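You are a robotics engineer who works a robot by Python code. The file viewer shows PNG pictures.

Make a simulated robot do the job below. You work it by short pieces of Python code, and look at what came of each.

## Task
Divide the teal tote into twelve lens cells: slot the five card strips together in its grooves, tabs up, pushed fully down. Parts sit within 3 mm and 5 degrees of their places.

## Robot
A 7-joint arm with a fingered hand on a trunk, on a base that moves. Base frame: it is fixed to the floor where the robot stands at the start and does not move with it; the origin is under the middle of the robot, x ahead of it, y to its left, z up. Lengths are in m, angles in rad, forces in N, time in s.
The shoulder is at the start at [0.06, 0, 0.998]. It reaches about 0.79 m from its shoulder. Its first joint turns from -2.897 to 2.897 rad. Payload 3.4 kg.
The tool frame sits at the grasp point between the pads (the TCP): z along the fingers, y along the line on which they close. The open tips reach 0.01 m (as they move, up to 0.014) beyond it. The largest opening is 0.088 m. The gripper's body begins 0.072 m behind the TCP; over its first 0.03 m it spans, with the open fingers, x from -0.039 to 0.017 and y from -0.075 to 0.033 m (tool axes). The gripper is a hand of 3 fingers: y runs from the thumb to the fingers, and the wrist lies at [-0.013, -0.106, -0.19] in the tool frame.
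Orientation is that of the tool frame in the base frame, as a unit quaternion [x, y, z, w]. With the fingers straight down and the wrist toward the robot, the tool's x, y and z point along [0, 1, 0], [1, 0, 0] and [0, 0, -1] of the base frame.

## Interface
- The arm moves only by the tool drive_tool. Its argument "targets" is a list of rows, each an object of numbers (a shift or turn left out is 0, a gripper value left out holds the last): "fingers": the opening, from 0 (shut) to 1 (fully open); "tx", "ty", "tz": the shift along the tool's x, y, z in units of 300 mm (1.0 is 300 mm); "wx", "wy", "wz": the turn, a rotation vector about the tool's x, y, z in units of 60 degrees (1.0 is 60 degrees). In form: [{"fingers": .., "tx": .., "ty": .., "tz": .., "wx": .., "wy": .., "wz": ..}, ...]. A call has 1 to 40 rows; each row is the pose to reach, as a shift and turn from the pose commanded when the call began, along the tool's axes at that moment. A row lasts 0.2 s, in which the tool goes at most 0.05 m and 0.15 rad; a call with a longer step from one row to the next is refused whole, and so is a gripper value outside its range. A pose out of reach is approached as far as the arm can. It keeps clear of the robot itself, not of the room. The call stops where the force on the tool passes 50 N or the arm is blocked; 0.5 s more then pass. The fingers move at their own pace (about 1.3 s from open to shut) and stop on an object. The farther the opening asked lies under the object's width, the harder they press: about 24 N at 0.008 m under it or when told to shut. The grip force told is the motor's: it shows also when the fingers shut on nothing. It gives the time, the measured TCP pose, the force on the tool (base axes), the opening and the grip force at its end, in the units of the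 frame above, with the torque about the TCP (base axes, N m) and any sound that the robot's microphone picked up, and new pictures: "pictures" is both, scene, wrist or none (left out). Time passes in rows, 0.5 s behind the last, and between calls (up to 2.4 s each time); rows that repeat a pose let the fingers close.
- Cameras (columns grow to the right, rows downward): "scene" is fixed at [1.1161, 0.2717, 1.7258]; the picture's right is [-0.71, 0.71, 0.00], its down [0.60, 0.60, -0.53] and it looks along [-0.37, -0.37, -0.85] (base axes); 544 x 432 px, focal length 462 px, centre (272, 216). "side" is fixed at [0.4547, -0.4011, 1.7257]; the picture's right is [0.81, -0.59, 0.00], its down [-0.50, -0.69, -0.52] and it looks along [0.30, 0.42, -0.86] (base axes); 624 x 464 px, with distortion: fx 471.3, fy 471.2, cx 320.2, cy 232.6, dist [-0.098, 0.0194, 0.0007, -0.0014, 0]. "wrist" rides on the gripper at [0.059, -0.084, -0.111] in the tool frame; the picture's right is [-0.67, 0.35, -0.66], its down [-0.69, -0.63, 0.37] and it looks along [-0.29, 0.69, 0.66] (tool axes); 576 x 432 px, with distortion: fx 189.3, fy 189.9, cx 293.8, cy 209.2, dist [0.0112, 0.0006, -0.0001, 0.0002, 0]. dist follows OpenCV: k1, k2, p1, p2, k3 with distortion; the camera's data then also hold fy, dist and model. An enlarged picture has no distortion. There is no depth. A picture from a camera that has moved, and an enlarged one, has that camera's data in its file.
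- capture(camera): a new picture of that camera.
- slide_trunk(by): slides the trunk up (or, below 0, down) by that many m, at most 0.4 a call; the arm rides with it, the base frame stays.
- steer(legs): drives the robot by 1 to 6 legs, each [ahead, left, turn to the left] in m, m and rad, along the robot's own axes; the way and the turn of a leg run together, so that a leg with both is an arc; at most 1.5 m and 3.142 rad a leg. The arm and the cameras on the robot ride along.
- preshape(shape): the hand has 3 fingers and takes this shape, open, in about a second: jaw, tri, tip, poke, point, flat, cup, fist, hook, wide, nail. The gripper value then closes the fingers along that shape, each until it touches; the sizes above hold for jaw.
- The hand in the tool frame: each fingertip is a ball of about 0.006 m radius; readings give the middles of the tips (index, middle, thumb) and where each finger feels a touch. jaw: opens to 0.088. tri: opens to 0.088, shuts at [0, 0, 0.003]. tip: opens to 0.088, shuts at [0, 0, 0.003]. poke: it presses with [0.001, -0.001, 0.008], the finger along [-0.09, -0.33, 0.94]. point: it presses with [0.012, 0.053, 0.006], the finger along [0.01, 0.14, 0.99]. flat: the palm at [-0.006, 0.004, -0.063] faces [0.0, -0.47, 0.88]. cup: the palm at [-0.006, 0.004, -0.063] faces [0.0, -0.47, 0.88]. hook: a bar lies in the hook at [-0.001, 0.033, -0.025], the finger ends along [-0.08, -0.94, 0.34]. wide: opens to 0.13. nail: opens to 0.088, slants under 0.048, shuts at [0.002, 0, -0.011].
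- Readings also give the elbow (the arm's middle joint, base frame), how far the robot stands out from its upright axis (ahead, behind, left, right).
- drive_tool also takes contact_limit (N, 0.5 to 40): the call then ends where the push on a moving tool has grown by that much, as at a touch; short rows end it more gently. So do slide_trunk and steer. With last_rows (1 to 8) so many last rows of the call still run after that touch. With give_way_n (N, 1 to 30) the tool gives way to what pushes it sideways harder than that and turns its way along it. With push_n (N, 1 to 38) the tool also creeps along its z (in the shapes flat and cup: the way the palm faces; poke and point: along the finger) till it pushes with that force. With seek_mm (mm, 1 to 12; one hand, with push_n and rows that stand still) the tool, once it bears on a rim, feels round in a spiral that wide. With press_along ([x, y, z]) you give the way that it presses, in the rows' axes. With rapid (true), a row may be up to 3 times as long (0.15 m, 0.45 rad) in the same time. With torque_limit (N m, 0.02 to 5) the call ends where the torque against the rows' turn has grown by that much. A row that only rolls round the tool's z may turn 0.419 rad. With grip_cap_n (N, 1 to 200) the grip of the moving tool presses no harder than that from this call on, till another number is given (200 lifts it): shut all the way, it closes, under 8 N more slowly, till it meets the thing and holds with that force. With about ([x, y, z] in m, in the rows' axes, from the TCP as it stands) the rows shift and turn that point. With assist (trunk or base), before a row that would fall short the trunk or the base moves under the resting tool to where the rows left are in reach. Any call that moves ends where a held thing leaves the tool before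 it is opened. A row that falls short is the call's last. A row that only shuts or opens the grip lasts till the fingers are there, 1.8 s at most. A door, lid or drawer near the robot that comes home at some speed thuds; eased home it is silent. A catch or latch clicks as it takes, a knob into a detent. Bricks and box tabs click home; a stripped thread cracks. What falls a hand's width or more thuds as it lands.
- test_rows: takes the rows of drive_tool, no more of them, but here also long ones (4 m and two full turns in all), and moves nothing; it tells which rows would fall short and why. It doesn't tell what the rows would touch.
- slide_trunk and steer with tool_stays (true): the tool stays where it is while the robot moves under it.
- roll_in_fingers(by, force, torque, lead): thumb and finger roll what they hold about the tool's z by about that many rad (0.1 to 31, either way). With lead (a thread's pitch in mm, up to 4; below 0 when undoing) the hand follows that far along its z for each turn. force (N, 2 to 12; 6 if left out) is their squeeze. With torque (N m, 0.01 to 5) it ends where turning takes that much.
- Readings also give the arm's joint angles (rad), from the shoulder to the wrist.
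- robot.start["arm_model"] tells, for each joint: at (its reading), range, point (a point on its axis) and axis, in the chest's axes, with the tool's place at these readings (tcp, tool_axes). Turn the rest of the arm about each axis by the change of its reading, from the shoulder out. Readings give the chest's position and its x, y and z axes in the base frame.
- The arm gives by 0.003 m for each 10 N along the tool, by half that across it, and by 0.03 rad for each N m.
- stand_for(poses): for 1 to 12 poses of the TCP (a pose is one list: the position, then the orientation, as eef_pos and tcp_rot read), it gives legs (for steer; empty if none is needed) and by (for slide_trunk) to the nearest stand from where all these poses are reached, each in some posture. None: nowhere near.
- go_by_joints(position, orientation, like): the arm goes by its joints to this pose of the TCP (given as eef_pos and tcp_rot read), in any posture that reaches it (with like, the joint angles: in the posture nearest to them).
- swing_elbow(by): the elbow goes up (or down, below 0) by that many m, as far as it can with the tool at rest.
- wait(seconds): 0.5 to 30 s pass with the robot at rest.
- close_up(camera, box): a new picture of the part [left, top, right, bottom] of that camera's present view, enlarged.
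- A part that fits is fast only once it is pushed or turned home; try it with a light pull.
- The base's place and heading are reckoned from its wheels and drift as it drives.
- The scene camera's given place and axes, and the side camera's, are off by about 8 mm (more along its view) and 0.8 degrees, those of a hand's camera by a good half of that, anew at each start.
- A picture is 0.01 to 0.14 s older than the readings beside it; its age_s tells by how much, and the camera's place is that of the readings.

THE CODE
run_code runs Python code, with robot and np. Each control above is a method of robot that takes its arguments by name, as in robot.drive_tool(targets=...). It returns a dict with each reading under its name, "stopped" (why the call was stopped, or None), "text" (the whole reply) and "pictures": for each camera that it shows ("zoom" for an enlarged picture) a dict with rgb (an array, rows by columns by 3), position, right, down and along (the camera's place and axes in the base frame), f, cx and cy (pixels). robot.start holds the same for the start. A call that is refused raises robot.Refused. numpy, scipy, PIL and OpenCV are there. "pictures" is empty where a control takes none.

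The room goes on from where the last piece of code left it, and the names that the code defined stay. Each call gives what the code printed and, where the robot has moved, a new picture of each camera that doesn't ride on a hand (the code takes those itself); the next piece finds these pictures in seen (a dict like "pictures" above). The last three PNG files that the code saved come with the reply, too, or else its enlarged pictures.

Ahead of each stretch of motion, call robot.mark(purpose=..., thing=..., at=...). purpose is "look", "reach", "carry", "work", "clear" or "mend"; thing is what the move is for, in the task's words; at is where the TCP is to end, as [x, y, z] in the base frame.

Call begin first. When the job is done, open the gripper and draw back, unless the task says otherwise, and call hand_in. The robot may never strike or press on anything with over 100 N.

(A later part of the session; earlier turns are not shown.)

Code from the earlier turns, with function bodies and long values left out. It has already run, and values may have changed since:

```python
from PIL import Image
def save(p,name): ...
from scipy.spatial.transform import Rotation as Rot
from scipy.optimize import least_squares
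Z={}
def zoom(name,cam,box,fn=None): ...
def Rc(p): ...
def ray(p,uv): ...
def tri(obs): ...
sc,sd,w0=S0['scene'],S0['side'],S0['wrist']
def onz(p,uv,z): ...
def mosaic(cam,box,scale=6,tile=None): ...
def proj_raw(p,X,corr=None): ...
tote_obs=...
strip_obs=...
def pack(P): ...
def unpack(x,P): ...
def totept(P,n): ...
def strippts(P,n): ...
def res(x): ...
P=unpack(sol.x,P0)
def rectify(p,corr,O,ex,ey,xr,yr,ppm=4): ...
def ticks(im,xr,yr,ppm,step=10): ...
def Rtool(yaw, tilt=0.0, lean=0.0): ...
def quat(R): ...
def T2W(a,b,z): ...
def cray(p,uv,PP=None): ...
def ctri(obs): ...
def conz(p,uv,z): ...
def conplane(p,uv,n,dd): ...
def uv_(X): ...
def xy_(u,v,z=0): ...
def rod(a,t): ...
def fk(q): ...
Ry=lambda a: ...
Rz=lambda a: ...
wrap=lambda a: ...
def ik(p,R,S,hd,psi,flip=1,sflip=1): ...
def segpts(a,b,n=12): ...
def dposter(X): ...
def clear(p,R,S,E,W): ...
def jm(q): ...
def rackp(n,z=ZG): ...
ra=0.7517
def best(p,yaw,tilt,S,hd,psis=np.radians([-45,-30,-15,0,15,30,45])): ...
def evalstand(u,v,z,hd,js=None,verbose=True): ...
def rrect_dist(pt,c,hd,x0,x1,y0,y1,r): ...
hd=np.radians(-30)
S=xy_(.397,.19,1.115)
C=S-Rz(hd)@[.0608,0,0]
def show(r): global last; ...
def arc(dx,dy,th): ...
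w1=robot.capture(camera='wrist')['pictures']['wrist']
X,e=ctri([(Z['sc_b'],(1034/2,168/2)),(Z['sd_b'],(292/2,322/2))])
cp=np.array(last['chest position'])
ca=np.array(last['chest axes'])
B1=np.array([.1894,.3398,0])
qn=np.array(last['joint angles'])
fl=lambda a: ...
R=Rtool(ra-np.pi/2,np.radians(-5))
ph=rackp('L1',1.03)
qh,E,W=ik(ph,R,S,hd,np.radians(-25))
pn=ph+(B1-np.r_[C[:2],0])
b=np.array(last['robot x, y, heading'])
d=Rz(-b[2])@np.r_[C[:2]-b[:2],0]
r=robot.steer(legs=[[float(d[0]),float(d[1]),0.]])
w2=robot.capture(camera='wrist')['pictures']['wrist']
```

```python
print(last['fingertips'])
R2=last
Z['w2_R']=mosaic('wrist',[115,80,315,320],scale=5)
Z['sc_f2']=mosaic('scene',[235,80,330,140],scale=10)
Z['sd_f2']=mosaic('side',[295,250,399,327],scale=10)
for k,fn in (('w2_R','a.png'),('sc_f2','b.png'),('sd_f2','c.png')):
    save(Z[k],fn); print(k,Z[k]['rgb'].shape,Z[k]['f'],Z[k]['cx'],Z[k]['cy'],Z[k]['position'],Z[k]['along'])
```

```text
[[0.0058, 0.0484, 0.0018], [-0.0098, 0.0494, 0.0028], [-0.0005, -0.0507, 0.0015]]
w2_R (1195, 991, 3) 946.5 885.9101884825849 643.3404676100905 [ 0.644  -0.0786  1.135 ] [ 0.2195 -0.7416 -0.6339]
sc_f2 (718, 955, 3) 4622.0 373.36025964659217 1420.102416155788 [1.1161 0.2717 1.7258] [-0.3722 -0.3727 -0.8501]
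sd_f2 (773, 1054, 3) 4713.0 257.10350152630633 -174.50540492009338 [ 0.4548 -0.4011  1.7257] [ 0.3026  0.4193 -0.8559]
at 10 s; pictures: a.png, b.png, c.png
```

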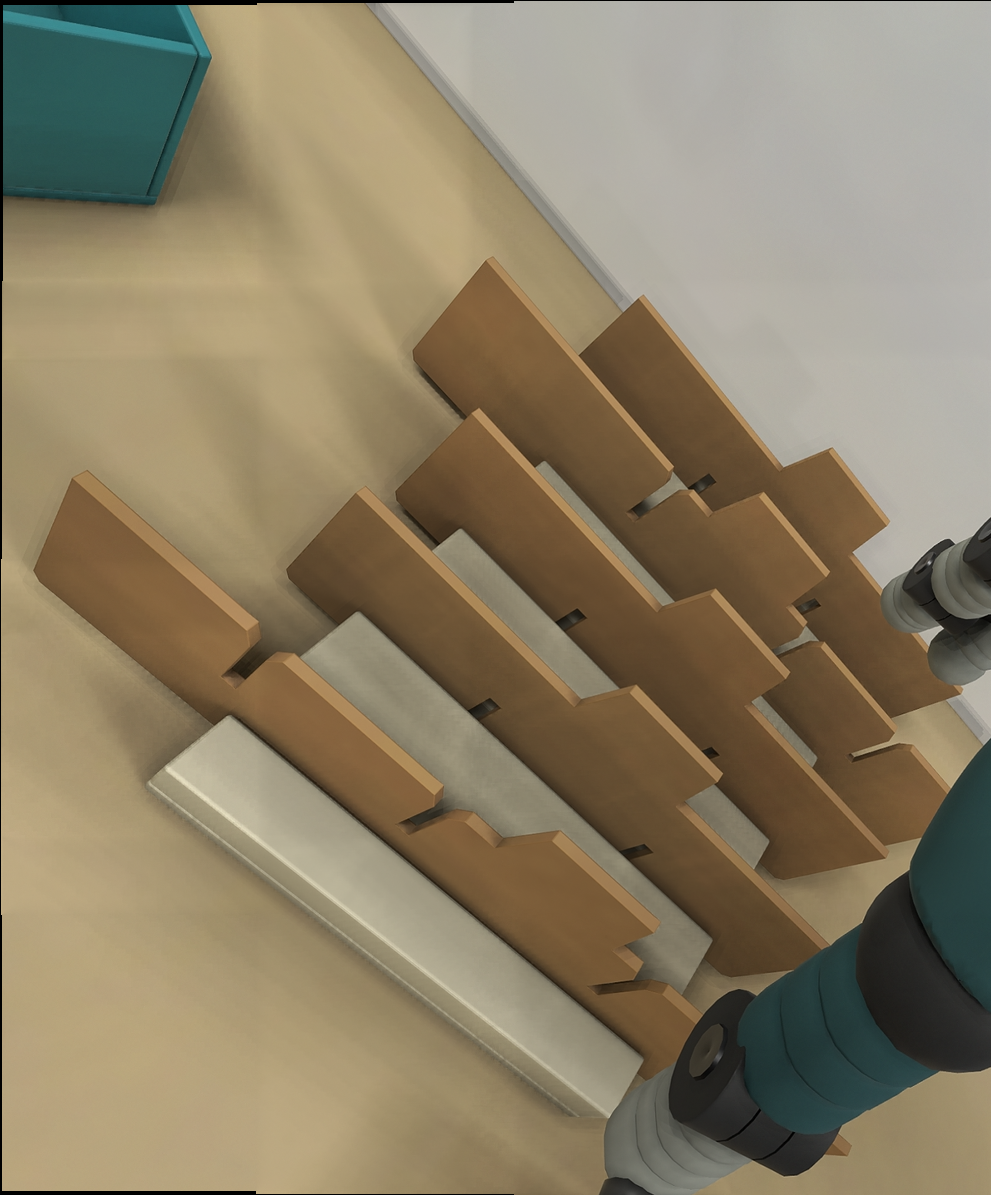

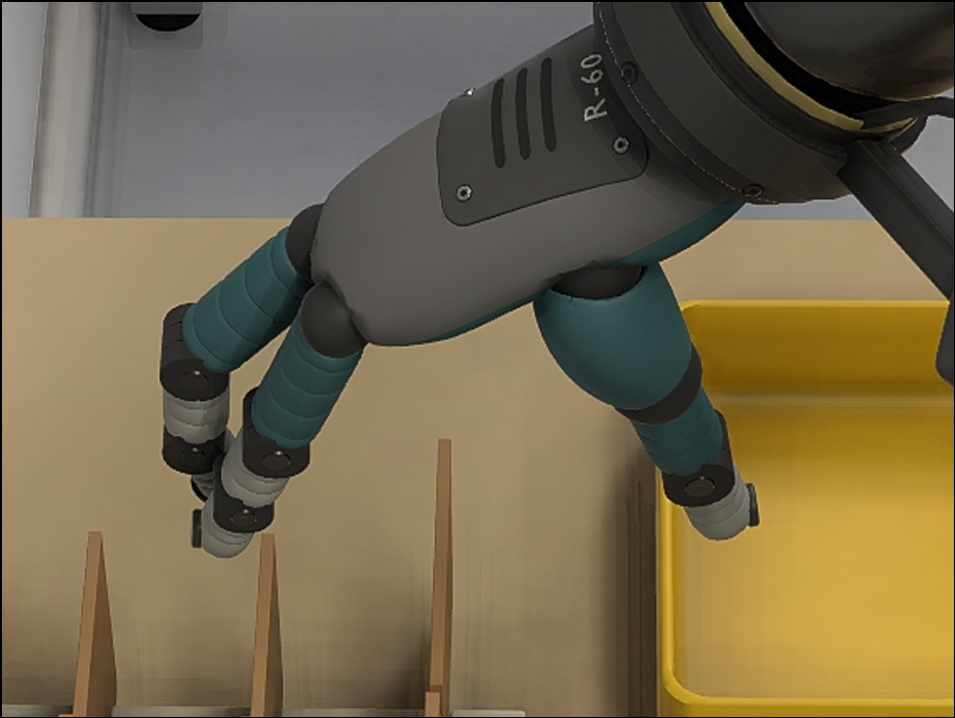

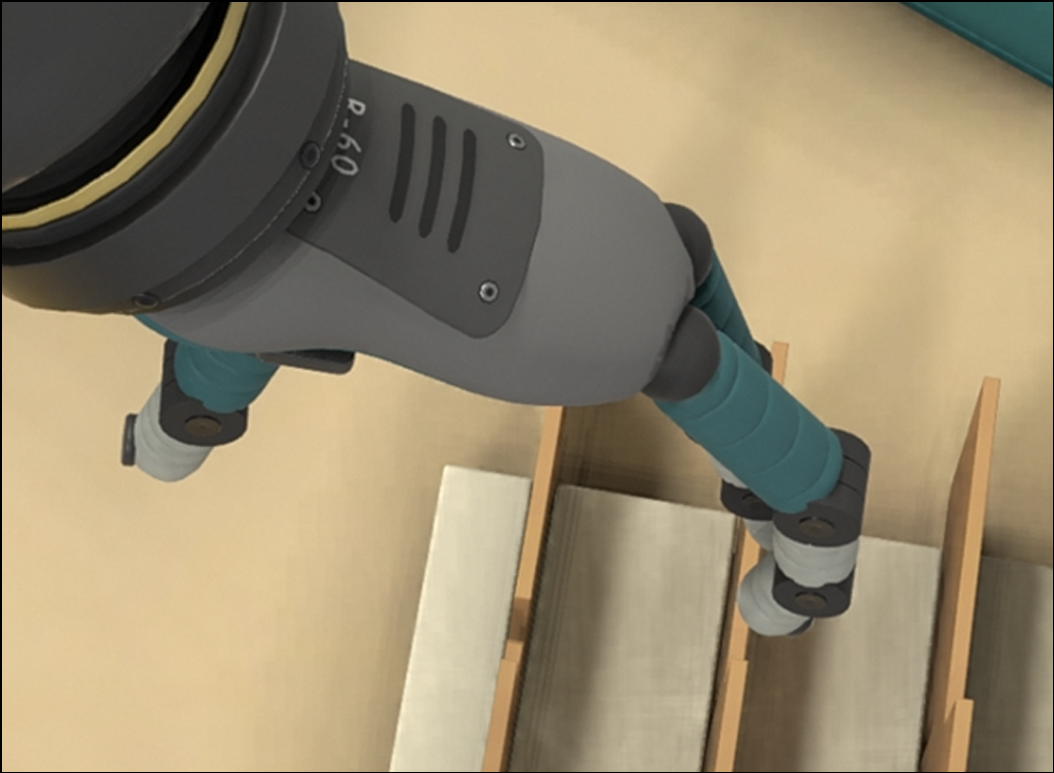

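```python
strip_obs['w2_R']={'L1':[(848,1152),(79.5,473.5),(657,930.5),(555,833.5)],'S1':[None,(360,490),(720.5,778.5),(634,687.5)],'S2':[(887.5,854),(476,410.5),(788,676),(713.5,591.5)],'L2':[None,(490,258),(827.5,574.5),(763,494)],'S3':[(961,693),(642,296.5),(888.5,523.5),(831,449.5)]}
tote_obs['w2_R']={'A':(212,57),'Ab':(156,205)}
POSE={'p2':R2}; Z['w2_R']['pose']='p2'; Z['sc_f2']['pose']='p2'; Z['sd_f2']['pose']='p2'
hand_obs={'sc_f2':{'thumb':(720,512),'index':(227,532),'a':(464,192),'c':(469,92)},'sd_f2':{'thumb':(168,446),'middle':(772,602),'a':(516,140),'c':(488,291)},'w2_R':{'index':(911,602),'middle':(958,655),'thumb':(641,1150)}}
P1={k:v.copy() for k,v in P.items()};P1.update(drift=np.zeros(6),p2=np.zeros(6),a=np.array([0.,0,-.08]),c=np.array([-.02,0,-.08]))
DC=np.array([.6,0,1.0])
def o2w(P,X): return (np.atleast_2d(X)-DC)@Rot.from_rotvec(P['drift'][3:]).as_matrix().T+DC+P['drift'][:3]
def w2o(P,X): return (np.atleast_2d(X)-DC-P['drift'][:3])@Rot.from_rotvec(P['drift'][3:]).as_matrix()+DC
def toolpose(P,pn):
    r=POSE[pn];e=P.get(pn,np.zeros(6));return np.array(r['eef_pos'])+e[:3],Rot.from_rotvec(e[3:]).as_matrix()@Rot.from_quat(r['tcp_rot']).as_matrix()
def projw(P,p,X):
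    """world points into picture p"""
    if p['cam']=='wrist' and 'pose' in p:
        X=w2o(P,X);e=P.get(p['pose'],np.zeros(6));t=np.array(POSE[p['pose']]['eef_pos'])
        X=(X-t-e[:3])@Rot.from_rotvec(e[3:]).as_matrix()+t
    return proj_raw(p,X,P[p['cam']])
def handpt(P,pn,n):
    t,R=toolpose(P,pn);f=POSE[pn]['fingertips'];x=P[n] if n in P else np.array(f[['index','middle','thumb'].index(n)])
    return o2w(P,t+R@x)
def res1(x,P1):
    P=unpack(x,P1);r=[]
    for im,d in tote_obs.items():
        for n,uv in d.items(): r+=list((projw(P,Z[im],totept(P,n))[0]-uv)/1.5)
    for im,d in strip_obs.items():
        for n,uvs in d.items():
            q=projw(P,Z[im],strippts(P,n))
            for a,b in zip(q,uvs):
                if b is not None: r+=list((a-b)/1.0)
    for im,d in hand_obs.items():
        for n,uv in d.items(): r+=list((projw(P,Z[im],handpt(P,Z[im]['pose'],n))[0]-uv)/(1.5 if n in P else 3.))
    for c,s in (('scene',1),('side',1),('wrist',.55)):
        r+=list(P[c][:3]/(np.array([.005,.005,.008])*s))+list(P[c][3:]/(.009*s))
    r+=list(P['drift']/[.01,.01,.0005,.001,.001,.015])
    for pn in POSE:
        if pn in P: r+=list(P[pn]/[.0004,.0004,.0004,.002,.002,.002])
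    return np.array(r)
sol=least_squares(res1,pack(P1),x_scale=0.01,args=(P1,));P=unpack(sol.x,P1)
for k in P: print(k,P[k])
print(np.sqrt(np.mean(sol.fun**2)),np.abs(sol.fun).max()); print(sol.fun[-100:].round(1))
cov=np.linalg.inv(sol.jac.T@sol.jac);sd_=unpack(np.sqrt(np.diag(cov)),P1);print({k:sd_[k] for k in ('wrist','drift','tote','sdim')})
```

```text
scene [ 0.0027  0.0015  0.0078  0.0016  0.0194 -0.0086]
side [-0.0004 -0.0005 -0.0034 -0.0039 -0.0019 -0.0036]
wrist [ 0.0046  0.0011  0.0043  0.003  -0.0013  0.0109]
tote [ 0.9454 -0.0001  0.3457  0.8626  0.2441  0.1843  0.0588]
sdim [0.2368 0.1775 0.9224 0.0218 0.0319]
tabL [-0.0073]
L1 [ 0.6633 -0.1863  0.7576 -0.0035]
S1 [ 0.6906 -0.2151  0.757  -0.0074]
S2 [ 0.7181 -0.2441  0.7566 -0.0017]
L2 [ 0.7455 -0.273   0.7567 -0.0064]
S3 [ 0.7728 -0.3018  0.7564 -0.0016]
drift [ 0.0052  0.0076  0.      0.0003 -0.0006  0.0151]
p2 [ 0.      0.      0.      0.0012 -0.0024  0.0002]
a [ 0.0047  0.0001 -0.0966]
c [-0.0201 -0.0002 -0.0953]
0.8758262928989183 5.993911611507315
[-0.9 -0.8 -1.9 -1.3  0.7 -0.2  1.2  0.2  0.6 -0.7  0.8 -0.3  0.5  0.3  1.1  0.9 -0.3 -2.3  0.   2.1  0.5 -1.1 -0.7 -0.1 -1.5  1.2 -0.   1.7 -0.2 -0.8 -0.1
 -0.1 -0.6  0.1  0.7 -0.   1.2  0.4 -1.   0.3  1.3 -0.4 -0.5 -0.7  0.3  0.6 -0.4 -0.   1.1 -0.4 -0.5  1.  -0.   0.  -0.6  0.  -2.1 -0.8 -0.   0.5 -0.  -0.
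 -0.5 -0.1 -2.2 -0.3 -0.8  0.7  2.9 -1.2  0.5  0.3  1.   0.2  2.2 -1.  -0.1 -0.1 -0.4 -0.4 -0.2 -0.4  1.7  0.4  1.   0.6 -0.3  2.2  0.5  0.8  0.   0.3 -0.6
  1.   0.   0.   0.   0.6 -1.2  0.1]
{'wrist': array([0.0003, 0.0004, 0.0005, 0.0018, 0.0013, 0.0018]), 'drift': array([0.0013, 0.001 , 0.0004, 0.0009, 0.0009, 0.0022]), 'tote': array([0.0022, 0.0018, 0.0026, 0.001 , 0.0008, 0.0006, 0.0004]), 'sdim': array([0.0007, 0.0006, 0.0008, 0.0001, 0.0001])}
at 10 s; pictures: none, as the robot has not moved
```

```python
def refit(verbose=True,P_=None):
    global P,sol
    P1=P_ or P
    sol=least_squares(lambda x:np.r_[res1(x,P1),extra(unpack(x,P1))],pack(P1),x_scale=0.01,loss='soft_l1',f_scale=1.5);P=unpack(sol.x,P1)
    if verbose:
        for k in P: print(k,P[k])
        print('rms',np.sqrt(np.mean(sol.fun**2)),np.abs(sol.fun).max(),np.argmax(np.abs(sol.fun)))
def extra(P): return np.array([(P['tote'][4]-.245)/.0004,(P['tote'][5]-.185)/.0004])
refit()
def cur(): return np.array(last['eef_pos']),Rot.from_quat(last['tcp_rot']).as_matrix()
def rows_for(path,ref=None):
    p0,R0_=ref or cur();rows=[]
    for p,R,f in path:
        t=R0_.T@(p-p0)/.3;w=Rot.from_matrix(R0_.T@R).as_rotvec()/(np.pi/3)
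        d=dict(tx=t[0],ty=t[1],tz=t[2],wx=w[0],wy=w[1],wz=w[2])
        if f is not None: d['fingers']=f
        rows.append({k:round(float(v),6) for k,v in d.items()})
    return rows
def slerp(Ra,Rb,s): return Ra@Rot.from_rotvec(s*Rot.from_matrix(Ra.T@Rb).as_rotvec()).as_matrix()
ease=lambda s:s*s*(3-2*s)
def line(pa,Ra,pb,Rb,n,f=None,e=ease): return [(pa+e(s)*(pb-pa),slerp(Ra,Rb,e(s)),f) for s in np.linspace(0,1,n+1)[1:]]
def drive(path,**kw):
    r=robot.drive_tool(targets=rows_for(path),**kw);show(r)
    p,R=cur();print('  err mm',(p-path[-1][0])*1000,'rad',Rot.from_matrix(R@path[-1][1].T).as_rotvec());return r
def Rw2o(P,R): return Rot.from_rotvec(P['drift'][3:]).as_matrix().T@R
def grasp_pose(n,tilt,h=0.009):
    x,y,a,_=P[n];c={'L1':P['tabL'][0],'L2':-P['tabL'][0]}.get(n,0)
    X=w2o(P,np.array([x+c*np.cos(a),y+c*np.sin(a),P['sdim'][2]+h]))[0];R=Rtool(a-P['drift'][5]-np.pi/2,np.radians(tilt))
    return X-R@np.array([-.001,-.0005,.003]),R
pg,Rg=grasp_pose('L1',-5);p0,R0_=cur();print(p0,pg)
path=line(p0,R0_,pg+[0,0,.05],Rg,4,0.25,e=lambda s:s)+line(pg+[0,0,.05],Rg,pg,Rg,5,0.25,e=lambda s:1-(1-s)**2)+[(pg,Rg,0.25)]
print(robot.test_rows(targets=rows_for(path))['text'])
```

```text
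scene [ 0.001   0.0015  0.0043  0.0032  0.0184 -0.0082]
side [ 0.0009 -0.0015 -0.0054 -0.0041 -0.0014 -0.0046]
wrist [ 0.0042  0.001   0.0037  0.0034 -0.0016  0.0102]
tote [0.9476 0.0006 0.3453 0.8619 0.245  0.1849 0.0589]
sdim [0.2378 0.1781 0.9216 0.0219 0.032 ]
tabL [-0.0075]
L1 [ 0.6647 -0.186   0.7566 -0.0032]
S1 [ 0.692  -0.215   0.7564 -0.0065]
S2 [ 0.7196 -0.2441  0.7559 -0.0019]
L2 [ 0.747  -0.2732  0.756  -0.0056]
S3 [ 0.7744 -0.3021  0.7557 -0.0014]
drift [ 0.0065  0.0076 -0.      0.0003 -0.0004  0.0147]
p2 [ 0.      0.     -0.      0.0011 -0.0019  0.0002]
a [ 0.0047  0.0002 -0.097 ]
c [-0.0201 -0.0002 -0.0956]
rms 0.9139467646922764 8.03658664697548 51
[ 0.6511 -0.1867  1.0302] [ 0.6511 -0.1991  0.9335]
every row is in reach
fingertips at the last pose, as now bent (base frame): [[0.688, -0.232, 0.93], [0.679, -0.242, 0.931], [0.618, -0.163, 0.932]]
at 10 s; pictures: scene, side
```

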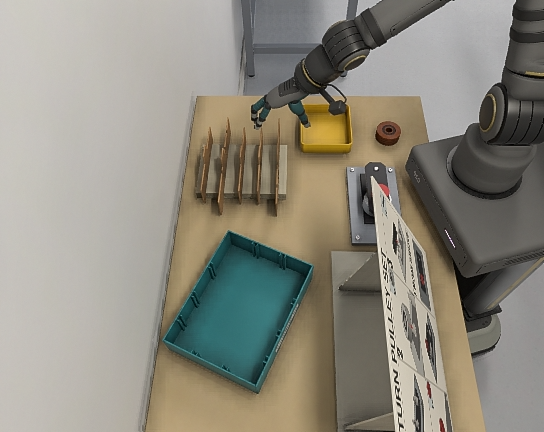

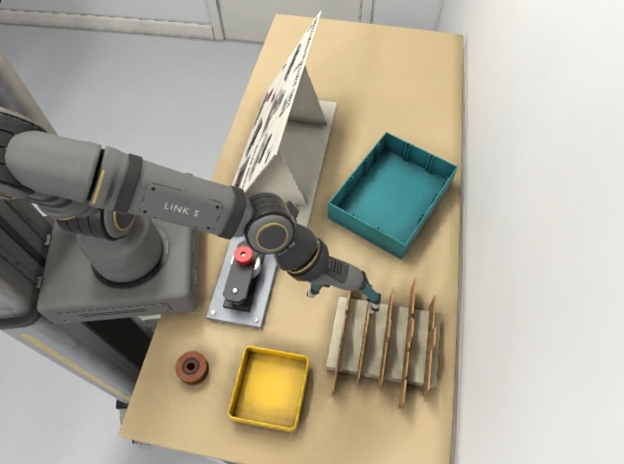

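```python
strip_obs['sc_R']['L1'][1]=None; strip_obs['sc_R']['L1'][3]=(704,357); refit(False)
pg,Rg=grasp_pose('L1',-5);p0,R0_=cur()
robot.mark(purpose='reach',thing='first long card strip',at=fl(pg))
path=line(p0,R0_,pg+[0,0,.05],Rg,5,0.25,e=lambda s:s)+line(pg+[0,0,.05],Rg,pg,Rg,6,0.25,e=lambda s:1-(1-s)**2)
r=drive(path);print(r['fingertips'],r['trunk travel left (down, up)'])
POSE['p3']=r
Z['w3']=mosaic('wrist',[150,150,340,330],scale=5);Z['w3']['pose']='p3'
Z['sc_f3']=mosaic('scene',[235,105,325,177],scale=10);Z['sc_f3']['pose']='p3'
Z['sd_f3']=mosaic('side',[290,280,394,357],scale=10);Z['sd_f3']['pose']='p3'
for k,fn in (('w3','a.png'),('sc_f3','b.png'),('sd_f3','c.png')): save(Z[k],fn)
```

```text
t 12.1 stop None pos [ 0.6527 -0.2007  0.9325] rot [ 0.93   0.365 -0.043  0.016] F [-0.2 -0.8  0.4] T [-0.04  0.02  0.01] w 0.0208 gf 0.1
  q [ 1.203  0.422  0.789  2.201 -1.707  0.206  1.34 ] elbow [0.4107 0.0207 1.3433] chest [0.3561 0.1817 1.1151] base [ 0.3571  0.1826 -0.536 ]
   {"joints allow a turn about the tool's z of": [3.491, 0.0]}
  err mm [ 1.6644 -1.6448 -0.9073] rad [-0.0019  0.0044  0.006 ]
[[0.0052, 0.0171, 0.0041], [-0.0088, 0.0175, 0.0043], [-0.0009, -0.0183, 0.0025]] [-0.589, 0.001]
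at 12 s; pictures: scene, side, a.png, b.png, c.png
```

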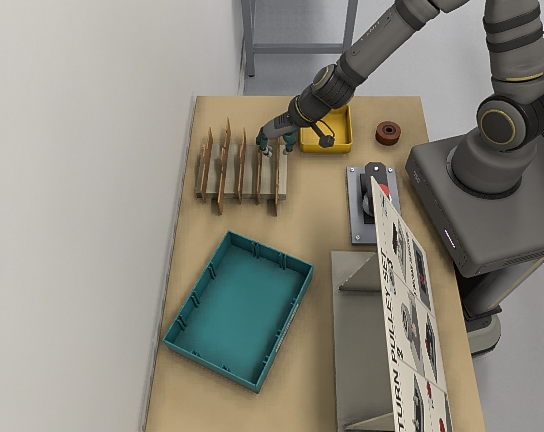

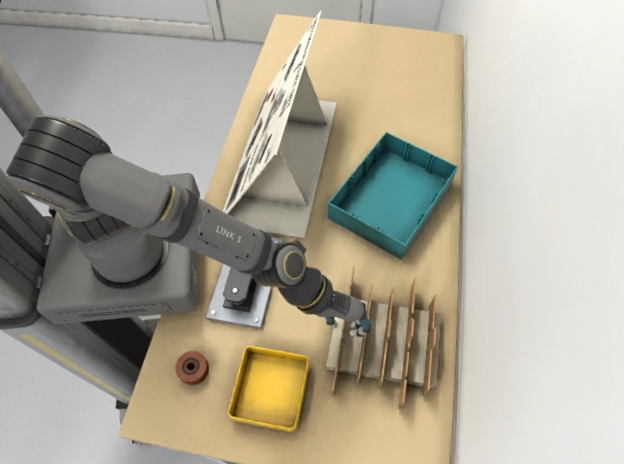

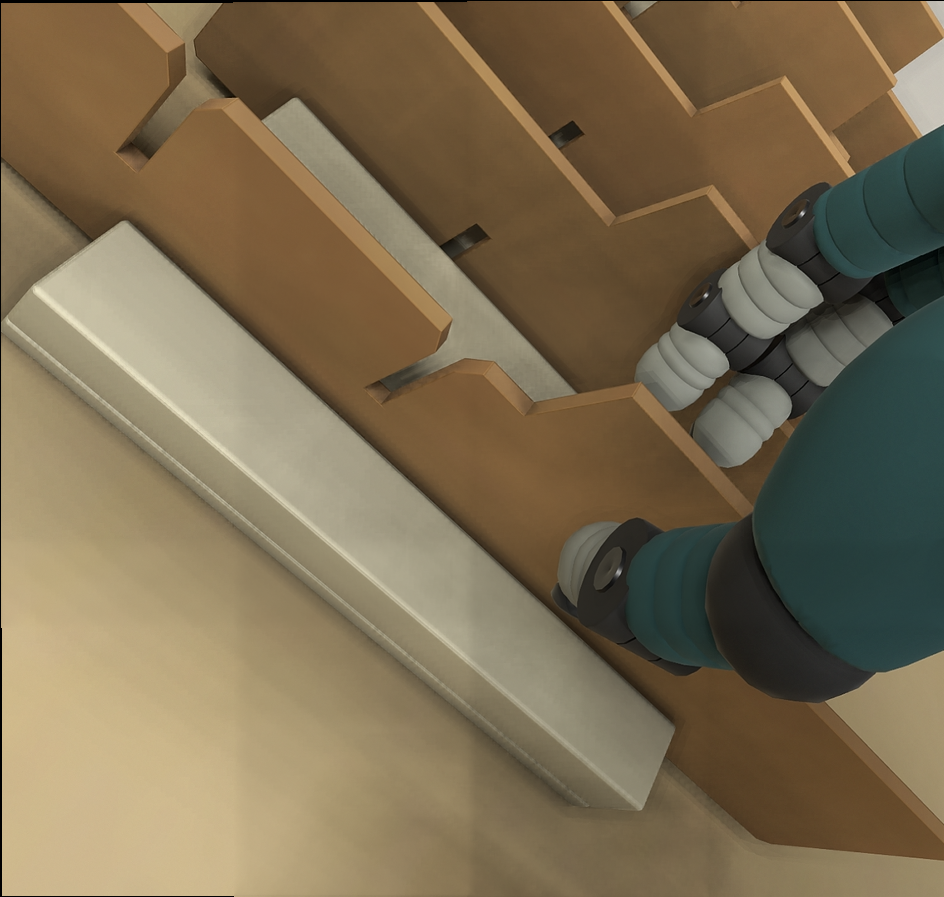

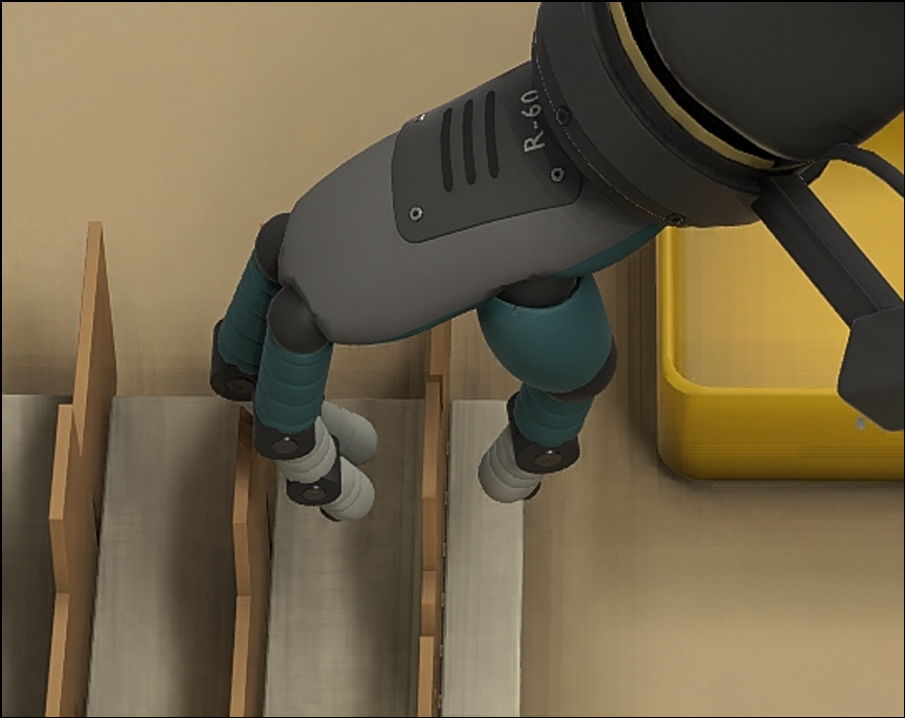

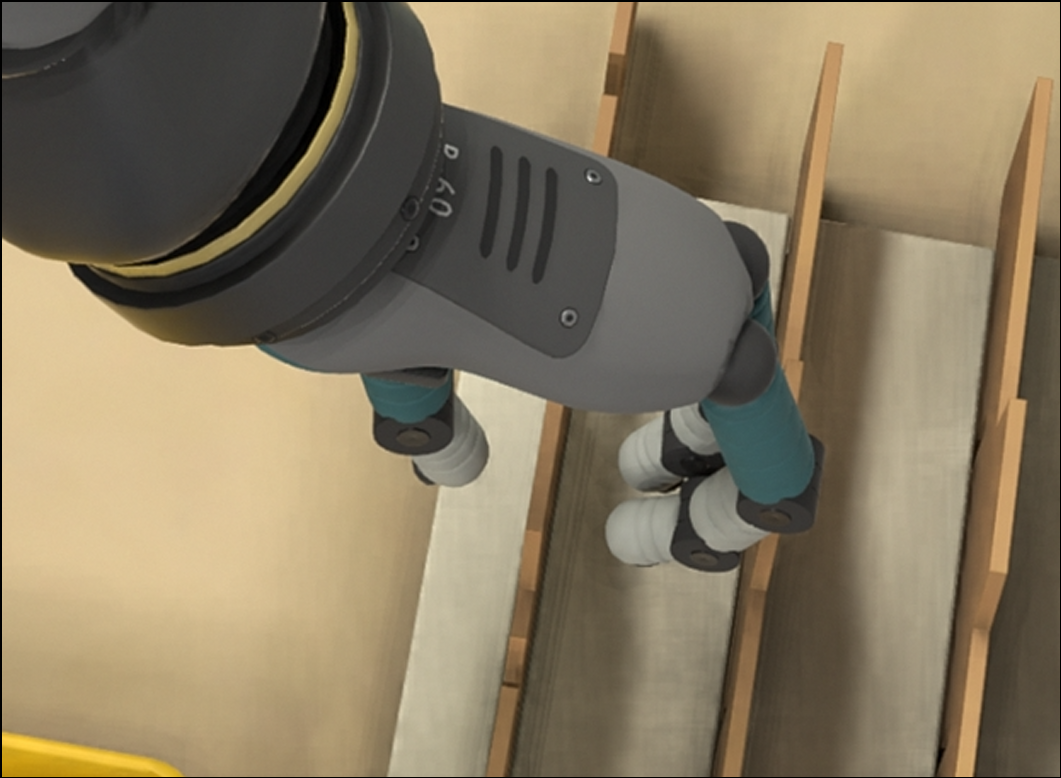

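```python
hand_obs['sc_f3']={'thumb':(508,474),'index':(349,495),'middle':(351,438),'a':(416,214),'c':(420,118)}
hand_obs['sd_f3']={'thumb':(455,453),'index':(650,459),'middle':(639,533),'a':(593,176),'c':(569,317)}
hand_obs['w3']={'index':(672,375),'middle':(727,434)}
strip_obs['w3']={'L1':[None,None,None,(636.5,389.5)],'S1':[None,None,None,(710.5,189.5)],'S2':[None,None,None,(781.5,79.5)]}
P['p3']=np.zeros(6);refit()
def to_tool(pn,X):
    t,R=toolpose(P,pn);return (w2o(P,X)-t)@R
print('L1 pts in tool',to_tool('p3',strippts(P,'L1')));print('S1 pts in tool',to_tool('p3',strippts(P,'S1')))
def wray(p,uv):
    o,d=cray(p,uv)
    if p['cam']=='wrist' and 'pose' in p:
        e=P.get(p['pose'],np.zeros(6));t=np.array(POSE[p['pose']]['eef_pos']);Re=Rot.from_rotvec(e[3:]).as_matrix()
        o=o2w(P,Re@(o-t)+t+e[:3])[0];d=Rot.from_rotvec(P['drift'][3:]).as_matrix()@Re@d
    return o,d
def wtri(obs):
    A=np.zeros((3,3));b=np.zeros(3);rs=[]
    for p,uv in obs:
        o,d=wray(p,uv);M=np.eye(3)-np.outer(d,d);A+=M;b+=M@o;rs.append((o,M))
    X=np.linalg.solve(A,b); return X,np.array([np.linalg.norm(M@(X-o)) for o,M in rs])
for n,a,b in (('idx PIP',(287,446),(797,215)),('idx DIP',(314,494),(702,298)),('thumb IP',(546,458),(609,568))):
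    X,e=wtri([(Z['sc_f3'],a),(Z['w3'],b)]);print(n,to_tool('p3',X),e)
X,e=wtri([(Z['sc_f3'],(235,368)),(Z['sd_f3'],(782,485))]);print('mid PIP',to_tool('p3',X),e)
c=robot.capture(camera='wrist');print(c['text'])
```

```text
scene [ 0.0025  0.0018  0.0032  0.0049  0.0197 -0.0074]
side [ 0.001  -0.0023 -0.0046 -0.0039 -0.0012 -0.0035]
wrist [ 0.0033  0.0004  0.004   0.0034 -0.0013  0.011 ]
tote [0.9486 0.0021 0.3463 0.8607 0.2452 0.1851 0.059 ]
sdim [0.2382 0.1783 0.9204 0.022  0.0319]
tabL [-0.0076]
L1 [ 0.6657 -0.1849  0.7576  0.0063]
S1 [ 0.693  -0.214   0.7575 -0.0086]
S2 [ 0.7206 -0.2431  0.7572 -0.001 ]
L2 [ 0.748  -0.2722  0.7572 -0.0053]
S3 [ 0.7755 -0.3011  0.757  -0.0003]
drift [ 0.007   0.0092  0.0001  0.0002 -0.0001  0.0133]
p2 [ 0.0004 -0.0004 -0.0003 -0.0002  0.0003  0.0004]
a [ 0.0045  0.0001 -0.0965]
c [-0.0204 -0.0001 -0.0951]
p3 [-0.0004  0.0004  0.0005  0.001  -0.0017 -0.0001]
rms 0.9867030136920111 6.768632445683504 224
L1 pts in tool [[-0.1109 -0.0018  0.0228]
 [ 0.1263 -0.0009  0.0014]
 [-0.0178 -0.0016 -0.0077]
 [ 0.0141 -0.0015 -0.0106]]
S1 pts in tool [[-0.0814  0.0382  0.0201]
 [ 0.0962  0.0389  0.0041]
 [-0.0104  0.0386 -0.0084]
 [ 0.0214  0.0387 -0.0113]]
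idx PIP [[ 0.0135  0.0286 -0.029 ]] [0.0003 0.0003]
idx DIP [[ 0.0109  0.0237 -0.0071]] [0.0002 0.0002]
thumb IP [[ 0.0049 -0.0265 -0.0118]] [0.0002 0.0002]
mid PIP [[-0.009   0.0399 -0.0249]] [0.0008 0.0008]
taken
at 12 s; pictures: none, as the robot has not moved
```

```python
p0,R0_=cur();pg=p0+R0_@np.array([0,-.001,0])
r=drive([(pg,R0_,0.12),(pg,R0_,0.0),(pg,R0_,0.0)]);print(r['text'])
POSE['p4']=r
Z['w4']=mosaic('wrist',[150,150,340,330],scale=5);Z['w4']['pose']='p4'
Z['sc_f4']=mosaic('scene',[235,105,325,177],scale=10);Z['sc_f4']['pose']='p4'
for k,fn in (('w4','a.png'),('sc_f4','b.png')): save(Z[k],fn)
```

```text
t 13.7 stop None pos [ 0.6506 -0.1986  0.9327] rot [ 0.93   0.365 -0.042  0.016] F [ 0.5 -1.7  0. ] T [ 0.01 -0.05 -0.02] w 0.0002 gf 24.0
  q [ 1.208  0.419  0.792  2.206 -1.723  0.206  1.356] elbow [0.4112 0.0222 1.3447] chest [0.3562 0.1817 1.1151] base [ 0.3571  0.1826 -0.536 ]
   {'mean force': [0.31, -0.17, 0.02], 'touch': [[0.005, -0.0001, 0.0033], [-0.0068, 0.0007, 0.0019], [0.0003, -0.003, 0.0016]], "joints allow a turn about the tool's z of": [3.491, 0.0]}
  err mm [-1.4199  1.3669  0.1984] rad [ 0.0007 -0.0019  0.    ]
time_s: 13.7
eef_pos: [0.6506, -0.1986, 0.9327]
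tcp_rot: [0.93, 0.365, -0.042, 0.016]
force: [0.5, -1.7, 0.0]
mean force: [0.31, -0.17, 0.02]
ft_torque: [0.01, -0.05, -0.02]
gripper_width: 0.0002
gripper_force: 24.0
shape: jaw
fingertips: [[0.0051, 0.0033, 0.0023], [-0.0067, 0.004, 0.0023], [0.0002, -0.005, 0.0025]]
touch: [[0.005, -0.0001, 0.0033], [-0.0068, 0.0007, 0.0019], [0.0003, -0.003, 0.0016]]
joint angles: [1.208, 0.419, 0.792, 2.206, -1.723, 0.206, 1.356]
elbow: [0.4112, 0.0222, 1.3447]
joints allow a turn about the tool's z of: [3.491, 0.0]
trunk travel left (down, up): [-0.589, 0.001]
robot x, y, heading: [0.3571, 0.1826, -0.536]
stands out: [0.484, 0.278, 0.27, 0.266]
chest position: [0.3562, 0.1817, 1.1151]
chest axes: [[0.8622, -0.5066, 0.0003], [0.5066, 0.8622, -0.0001], [-0.0002, 0.0003, 1.0]]
at 14 s; pictures: scene, side, a.png, b.png
```

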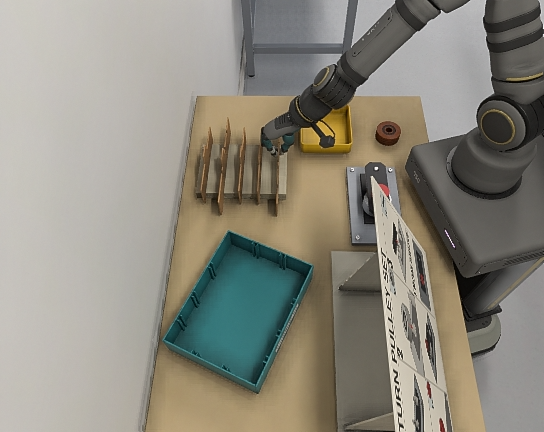

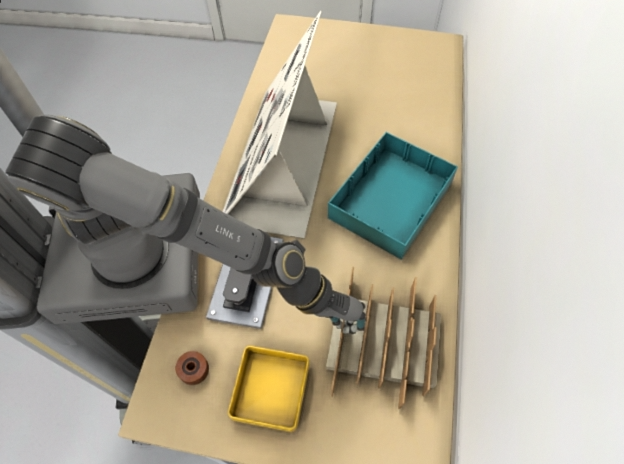

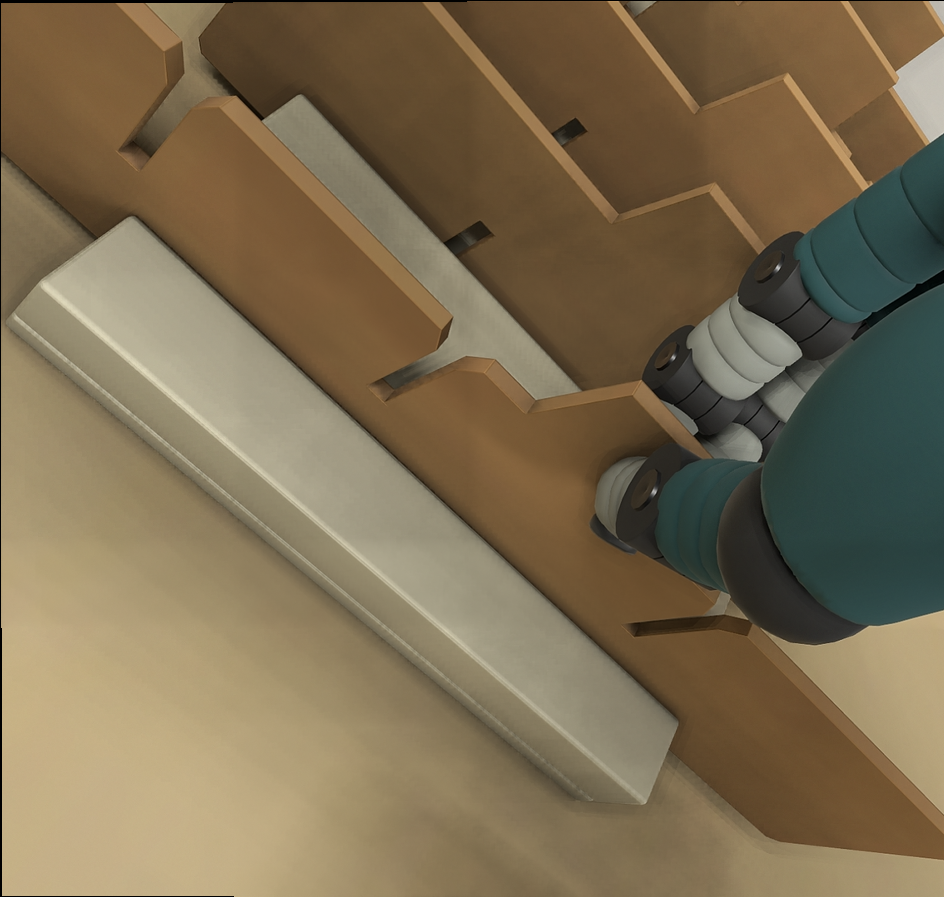

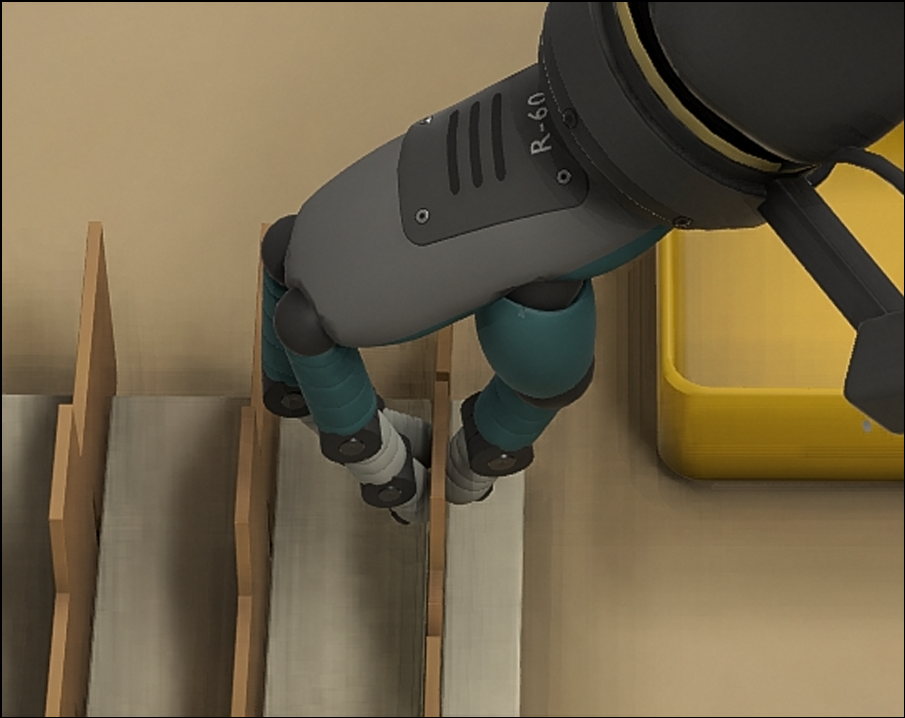

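```python
CMD=[np.array([.6508,-.1988,.9330]),Rg.copy()]
def drive(path,**kw):
    global CMD
    r=robot.drive_tool(targets=rows_for(path,ref=CMD),**kw);show(r)
    p,R=cur();print('  err mm',(p-path[-1][0])*1000,'rad',Rot.from_matrix(R@path[-1][1].T).as_rotvec())
    if r['stopped'] is None: CMD=[path[-1][0].copy(),path[-1][1].copy()]
    else: CMD=[p,R];print(r['text'])
    return r
def test(path): print(robot.test_rows(targets=rows_for(path,ref=CMD))['text'])
def smooth(wps,f=None,vmax=.032,wmax=.11,blend=.02,acc=.012):
    """wps: list of (p,R); corners rounded, eased ends"""
    p0,R0_=wps[0];pts=[];k=vmax/wmax;ds=.0005
    for (pa,Ra),(pb,Rb) in zip(wps[:-1],wps[1:]):
        L=max(np.linalg.norm(pb-pa),k*Rot.from_matrix(Ra.T@Rb).magnitude());n=max(1,int(L/ds))
        for s in np.arange(n)/n: pts.append(np.r_[pa+s*(pb-pa),Rot.from_matrix(slerp(Ra,Rb,s)@R0_.T).as_rotvec()])
    pts.append(np.r_[wps[-1][0],Rot.from_matrix(wps[-1][1]@R0_.T).as_rotvec()]);A=np.array(pts);N=len(A)
    m=min(int(blend/ds),N-1)
    if m>0:
        B=np.r_[2*A[0]-A[m:0:-1],A,2*A[-1]-A[-2:-m-2:-1]];ker=np.ones(2*m+1)/(2*m+1)
        A=np.array([np.convolve(B[:,j],ker,'valid') for j in range(6)]).T
    Ltot=(N-1)*ds;n=2
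    while True:
        v=np.array([min(vmax,acc*(i+.6),acc*(n-i-.4)) for i in range(n)])
        if v.sum()>=Ltot: break
        n+=1
    s=np.cumsum(v)/v.sum();out=[]
    for x in s:
        a=A[int(round(x*(N-1)))];out.append((a[:3].copy(),Rot.from_rotvec(a[3:]).as_matrix()@R0_,f))
    out[-1]=(wps[-1][0].copy(),wps[-1][1].copy(),f);return out
def TW(a,b,z):
    x,y,an=P['tote'][:3];return np.array([x,y,z])+Rz(an)@np.array([a,b,0])
def rim(): return P['tote'][3]+P['tote'][6]
SH=0.054
def strip_rack(n):
    x,y,a,_=P[n];return np.array([x,y,P['sdim'][2]]),Rz(a)
def tool_for(Xs,Rs,Xt,Rt,cmd=None):
    """tool pose (odom) that takes the held strip from world pose (Xs,Rs) to (Xt,Rt)"""
    p,R=cmd or CMD;Rd=Rot.from_rotvec(P['drift'][3:]).as_matrix();D=Rt@Rs.T
    pw=o2w(P,p)[0];return w2o(P,Xt+D@(pw-Xs))[0],Rd.T@D@Rd@R
Xs,Rs=strip_rack('L1');Xs=Xs+Rs[:,1]*.001
ph,Rh=tool_for(Xs,Rs,TW(0,-.03,rim()+SH+.010),Rz(P['tote'][2]));print(ph)
p0,R0_=CMD
path=smooth([(p0,R0_),(p0+[0,0,.105],R0_),(np.r_[ph[:2],p0[2]+.095],Rh),(ph,Rh)]);path.append(path[-1])
print(len(path));test(path)
def shoulder(): return np.array(last['chest position'])+Rz(last['robot x, y, heading'][2])@[.0608,0,0],last['robot x, y, heading'][2]
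def preview(path,psis=(-30,-15,0),step=3):
    S,hd=shoulder()
    for p,R,_ in path[::step]+[path[-1]]:
        s=str(uv_(o2w(P,p)[0]).round(3))
        for psi in psis:
            r=ik(p,R,S,hd,np.radians(psi))
            if r is None: s+=' | none';continue
            q,E,W=r;w=lambda X:o2w(P,X)[0]
            s+=f' | {clear(w(p),R,w(S),w(E),w(W)).round(3)} {q[3:].round(2)}'
        print(s)
preview(path)
```

```text
[ 0.9451 -0.0424  0.9962]
19
every row is in reach
fingertips at the last pose, as now bent (base frame): [[0.95, -0.043, 0.992], [0.939, -0.048, 0.994], [0.943, -0.036, 0.994]]
[0.333 0.601 0.94 ] | [0.139 0.19 ] [ 2.21 -1.7   0.4   1.22] | [0.139 0.19 ] [ 2.21 -1.62  0.18  1.28] | [0.139 0.19 ] [ 2.21  1.51  0.03 -1.7 ]
[0.333 0.601 1.018] | [0.123 0.19 ] [ 2.16 -1.16  0.5   0.72] | [0.123 0.19 ] [ 2.16 -0.72  0.32  0.41] | [0.123 0.19 ] [ 2.16  0.13  0.26 -0.31]
[0.401 0.62  1.036] | [0.081 0.17 ] [ 2.07 -1.24  0.7   1.03] | [0.081 0.17 ] [ 2.07 -0.95  0.51  0.87] | [0.081 0.17 ] [ 2.07 -0.45  0.38  0.5 ]
[0.487 0.645 1.033] | [0.086 0.145] [ 1.88 -1.3   0.91  1.32] | [0.086 0.145] [ 1.88 -1.05  0.74  1.22] | [0.085 0.145] [ 1.88 -0.72  0.58  1.02]
[0.574 0.671 1.031] | [0.085 0.119] [ 1.56 -1.26  1.11  1.45] | [0.086 0.119] [ 1.56 -1.02  0.96  1.37] | [0.086 0.119] [ 1.56 -0.73  0.83  1.23]
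[0.651 0.693 1.019] | [0.068 0.096] [ 1.12 -1.21  1.28  1.47] | [0.071 0.096] [ 1.12 -0.96  1.16  1.41] | [0.071 0.096] [ 1.12 -0.69  1.07  1.31]
[0.653 0.694 0.996] | [0.054 0.095] [ 1.14 -1.23  1.25  1.51] | [0.057 0.095] [ 1.14 -0.98  1.13  1.45] | [0.056 0.095] [ 1.14 -0.71  1.04  1.36]
[0.653 0.694 0.996] | [0.054 0.095] [ 1.14 -1.23  1.25  1.51] | [0.057 0.095] [ 1.14 -0.98  1.13  1.45] | [0.056 0.095] [ 1.14 -0.71  1.04  1.36]
at 14 s; pictures: scene, side
```

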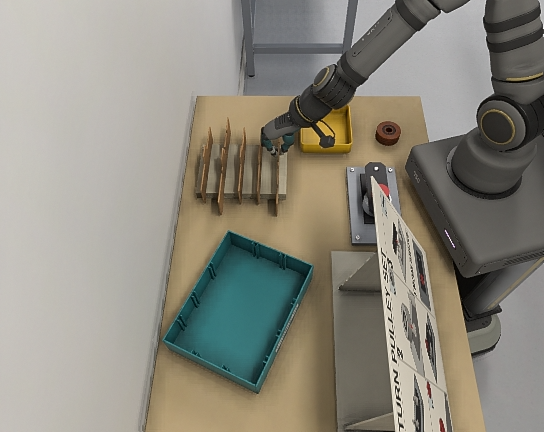

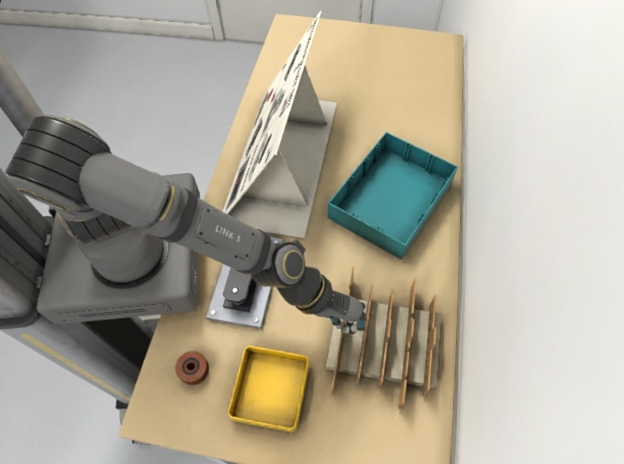

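```python
robot.mark(purpose='carry',thing='first long card strip',at=fl(ph-[0,0,.066]))
p0,R0_=CMD
r=drive([(p0+[0,0,z],R0_,None) for z in (.004,.011,.022,.04,.062,.082,.095,.1)]);print(r['fingertips'])
POSE['p5']=r
Z['w5']=mosaic('wrist',[80,70,360,350],scale=3.5,tile=(144,108));Z['w5']['pose']='p5'
save(Z['w5'],'a.png')
```

```text
t 16.0 stop None pos [ 0.6487 -0.1972  1.0336] rot [ 0.93   0.365 -0.042  0.016] F [-0.4 -0.2 -0.8] T [-0.02  0.   -0.04] w 0.0001 gf 24.0
  q [ 1.833  0.319  1.484  2.136 -0.785  0.41   0.44 ] elbow [0.3732 0.069  1.3644] chest [0.356  0.1818 1.1151] base [ 0.3571  0.1826 -0.536 ]
   {'touch': [[0.0046, -0.0011, 0.0025], [-0.0115, 0.0, 0.0018], [0.0005, -0.0025, 0.0011]], "joints allow a turn about the tool's z of": [2.793, -3.142]}
  err mm [-2.1  1.6  0.6] rad [-0.0011  0.0026  0.006 ]
[[0.0044, 0.0027, 0.0036], [-0.0102, 0.003, 0.0027], [0.0002, -0.005, 0.0025]]
at 16 s; pictures: scene, side, a.png
```

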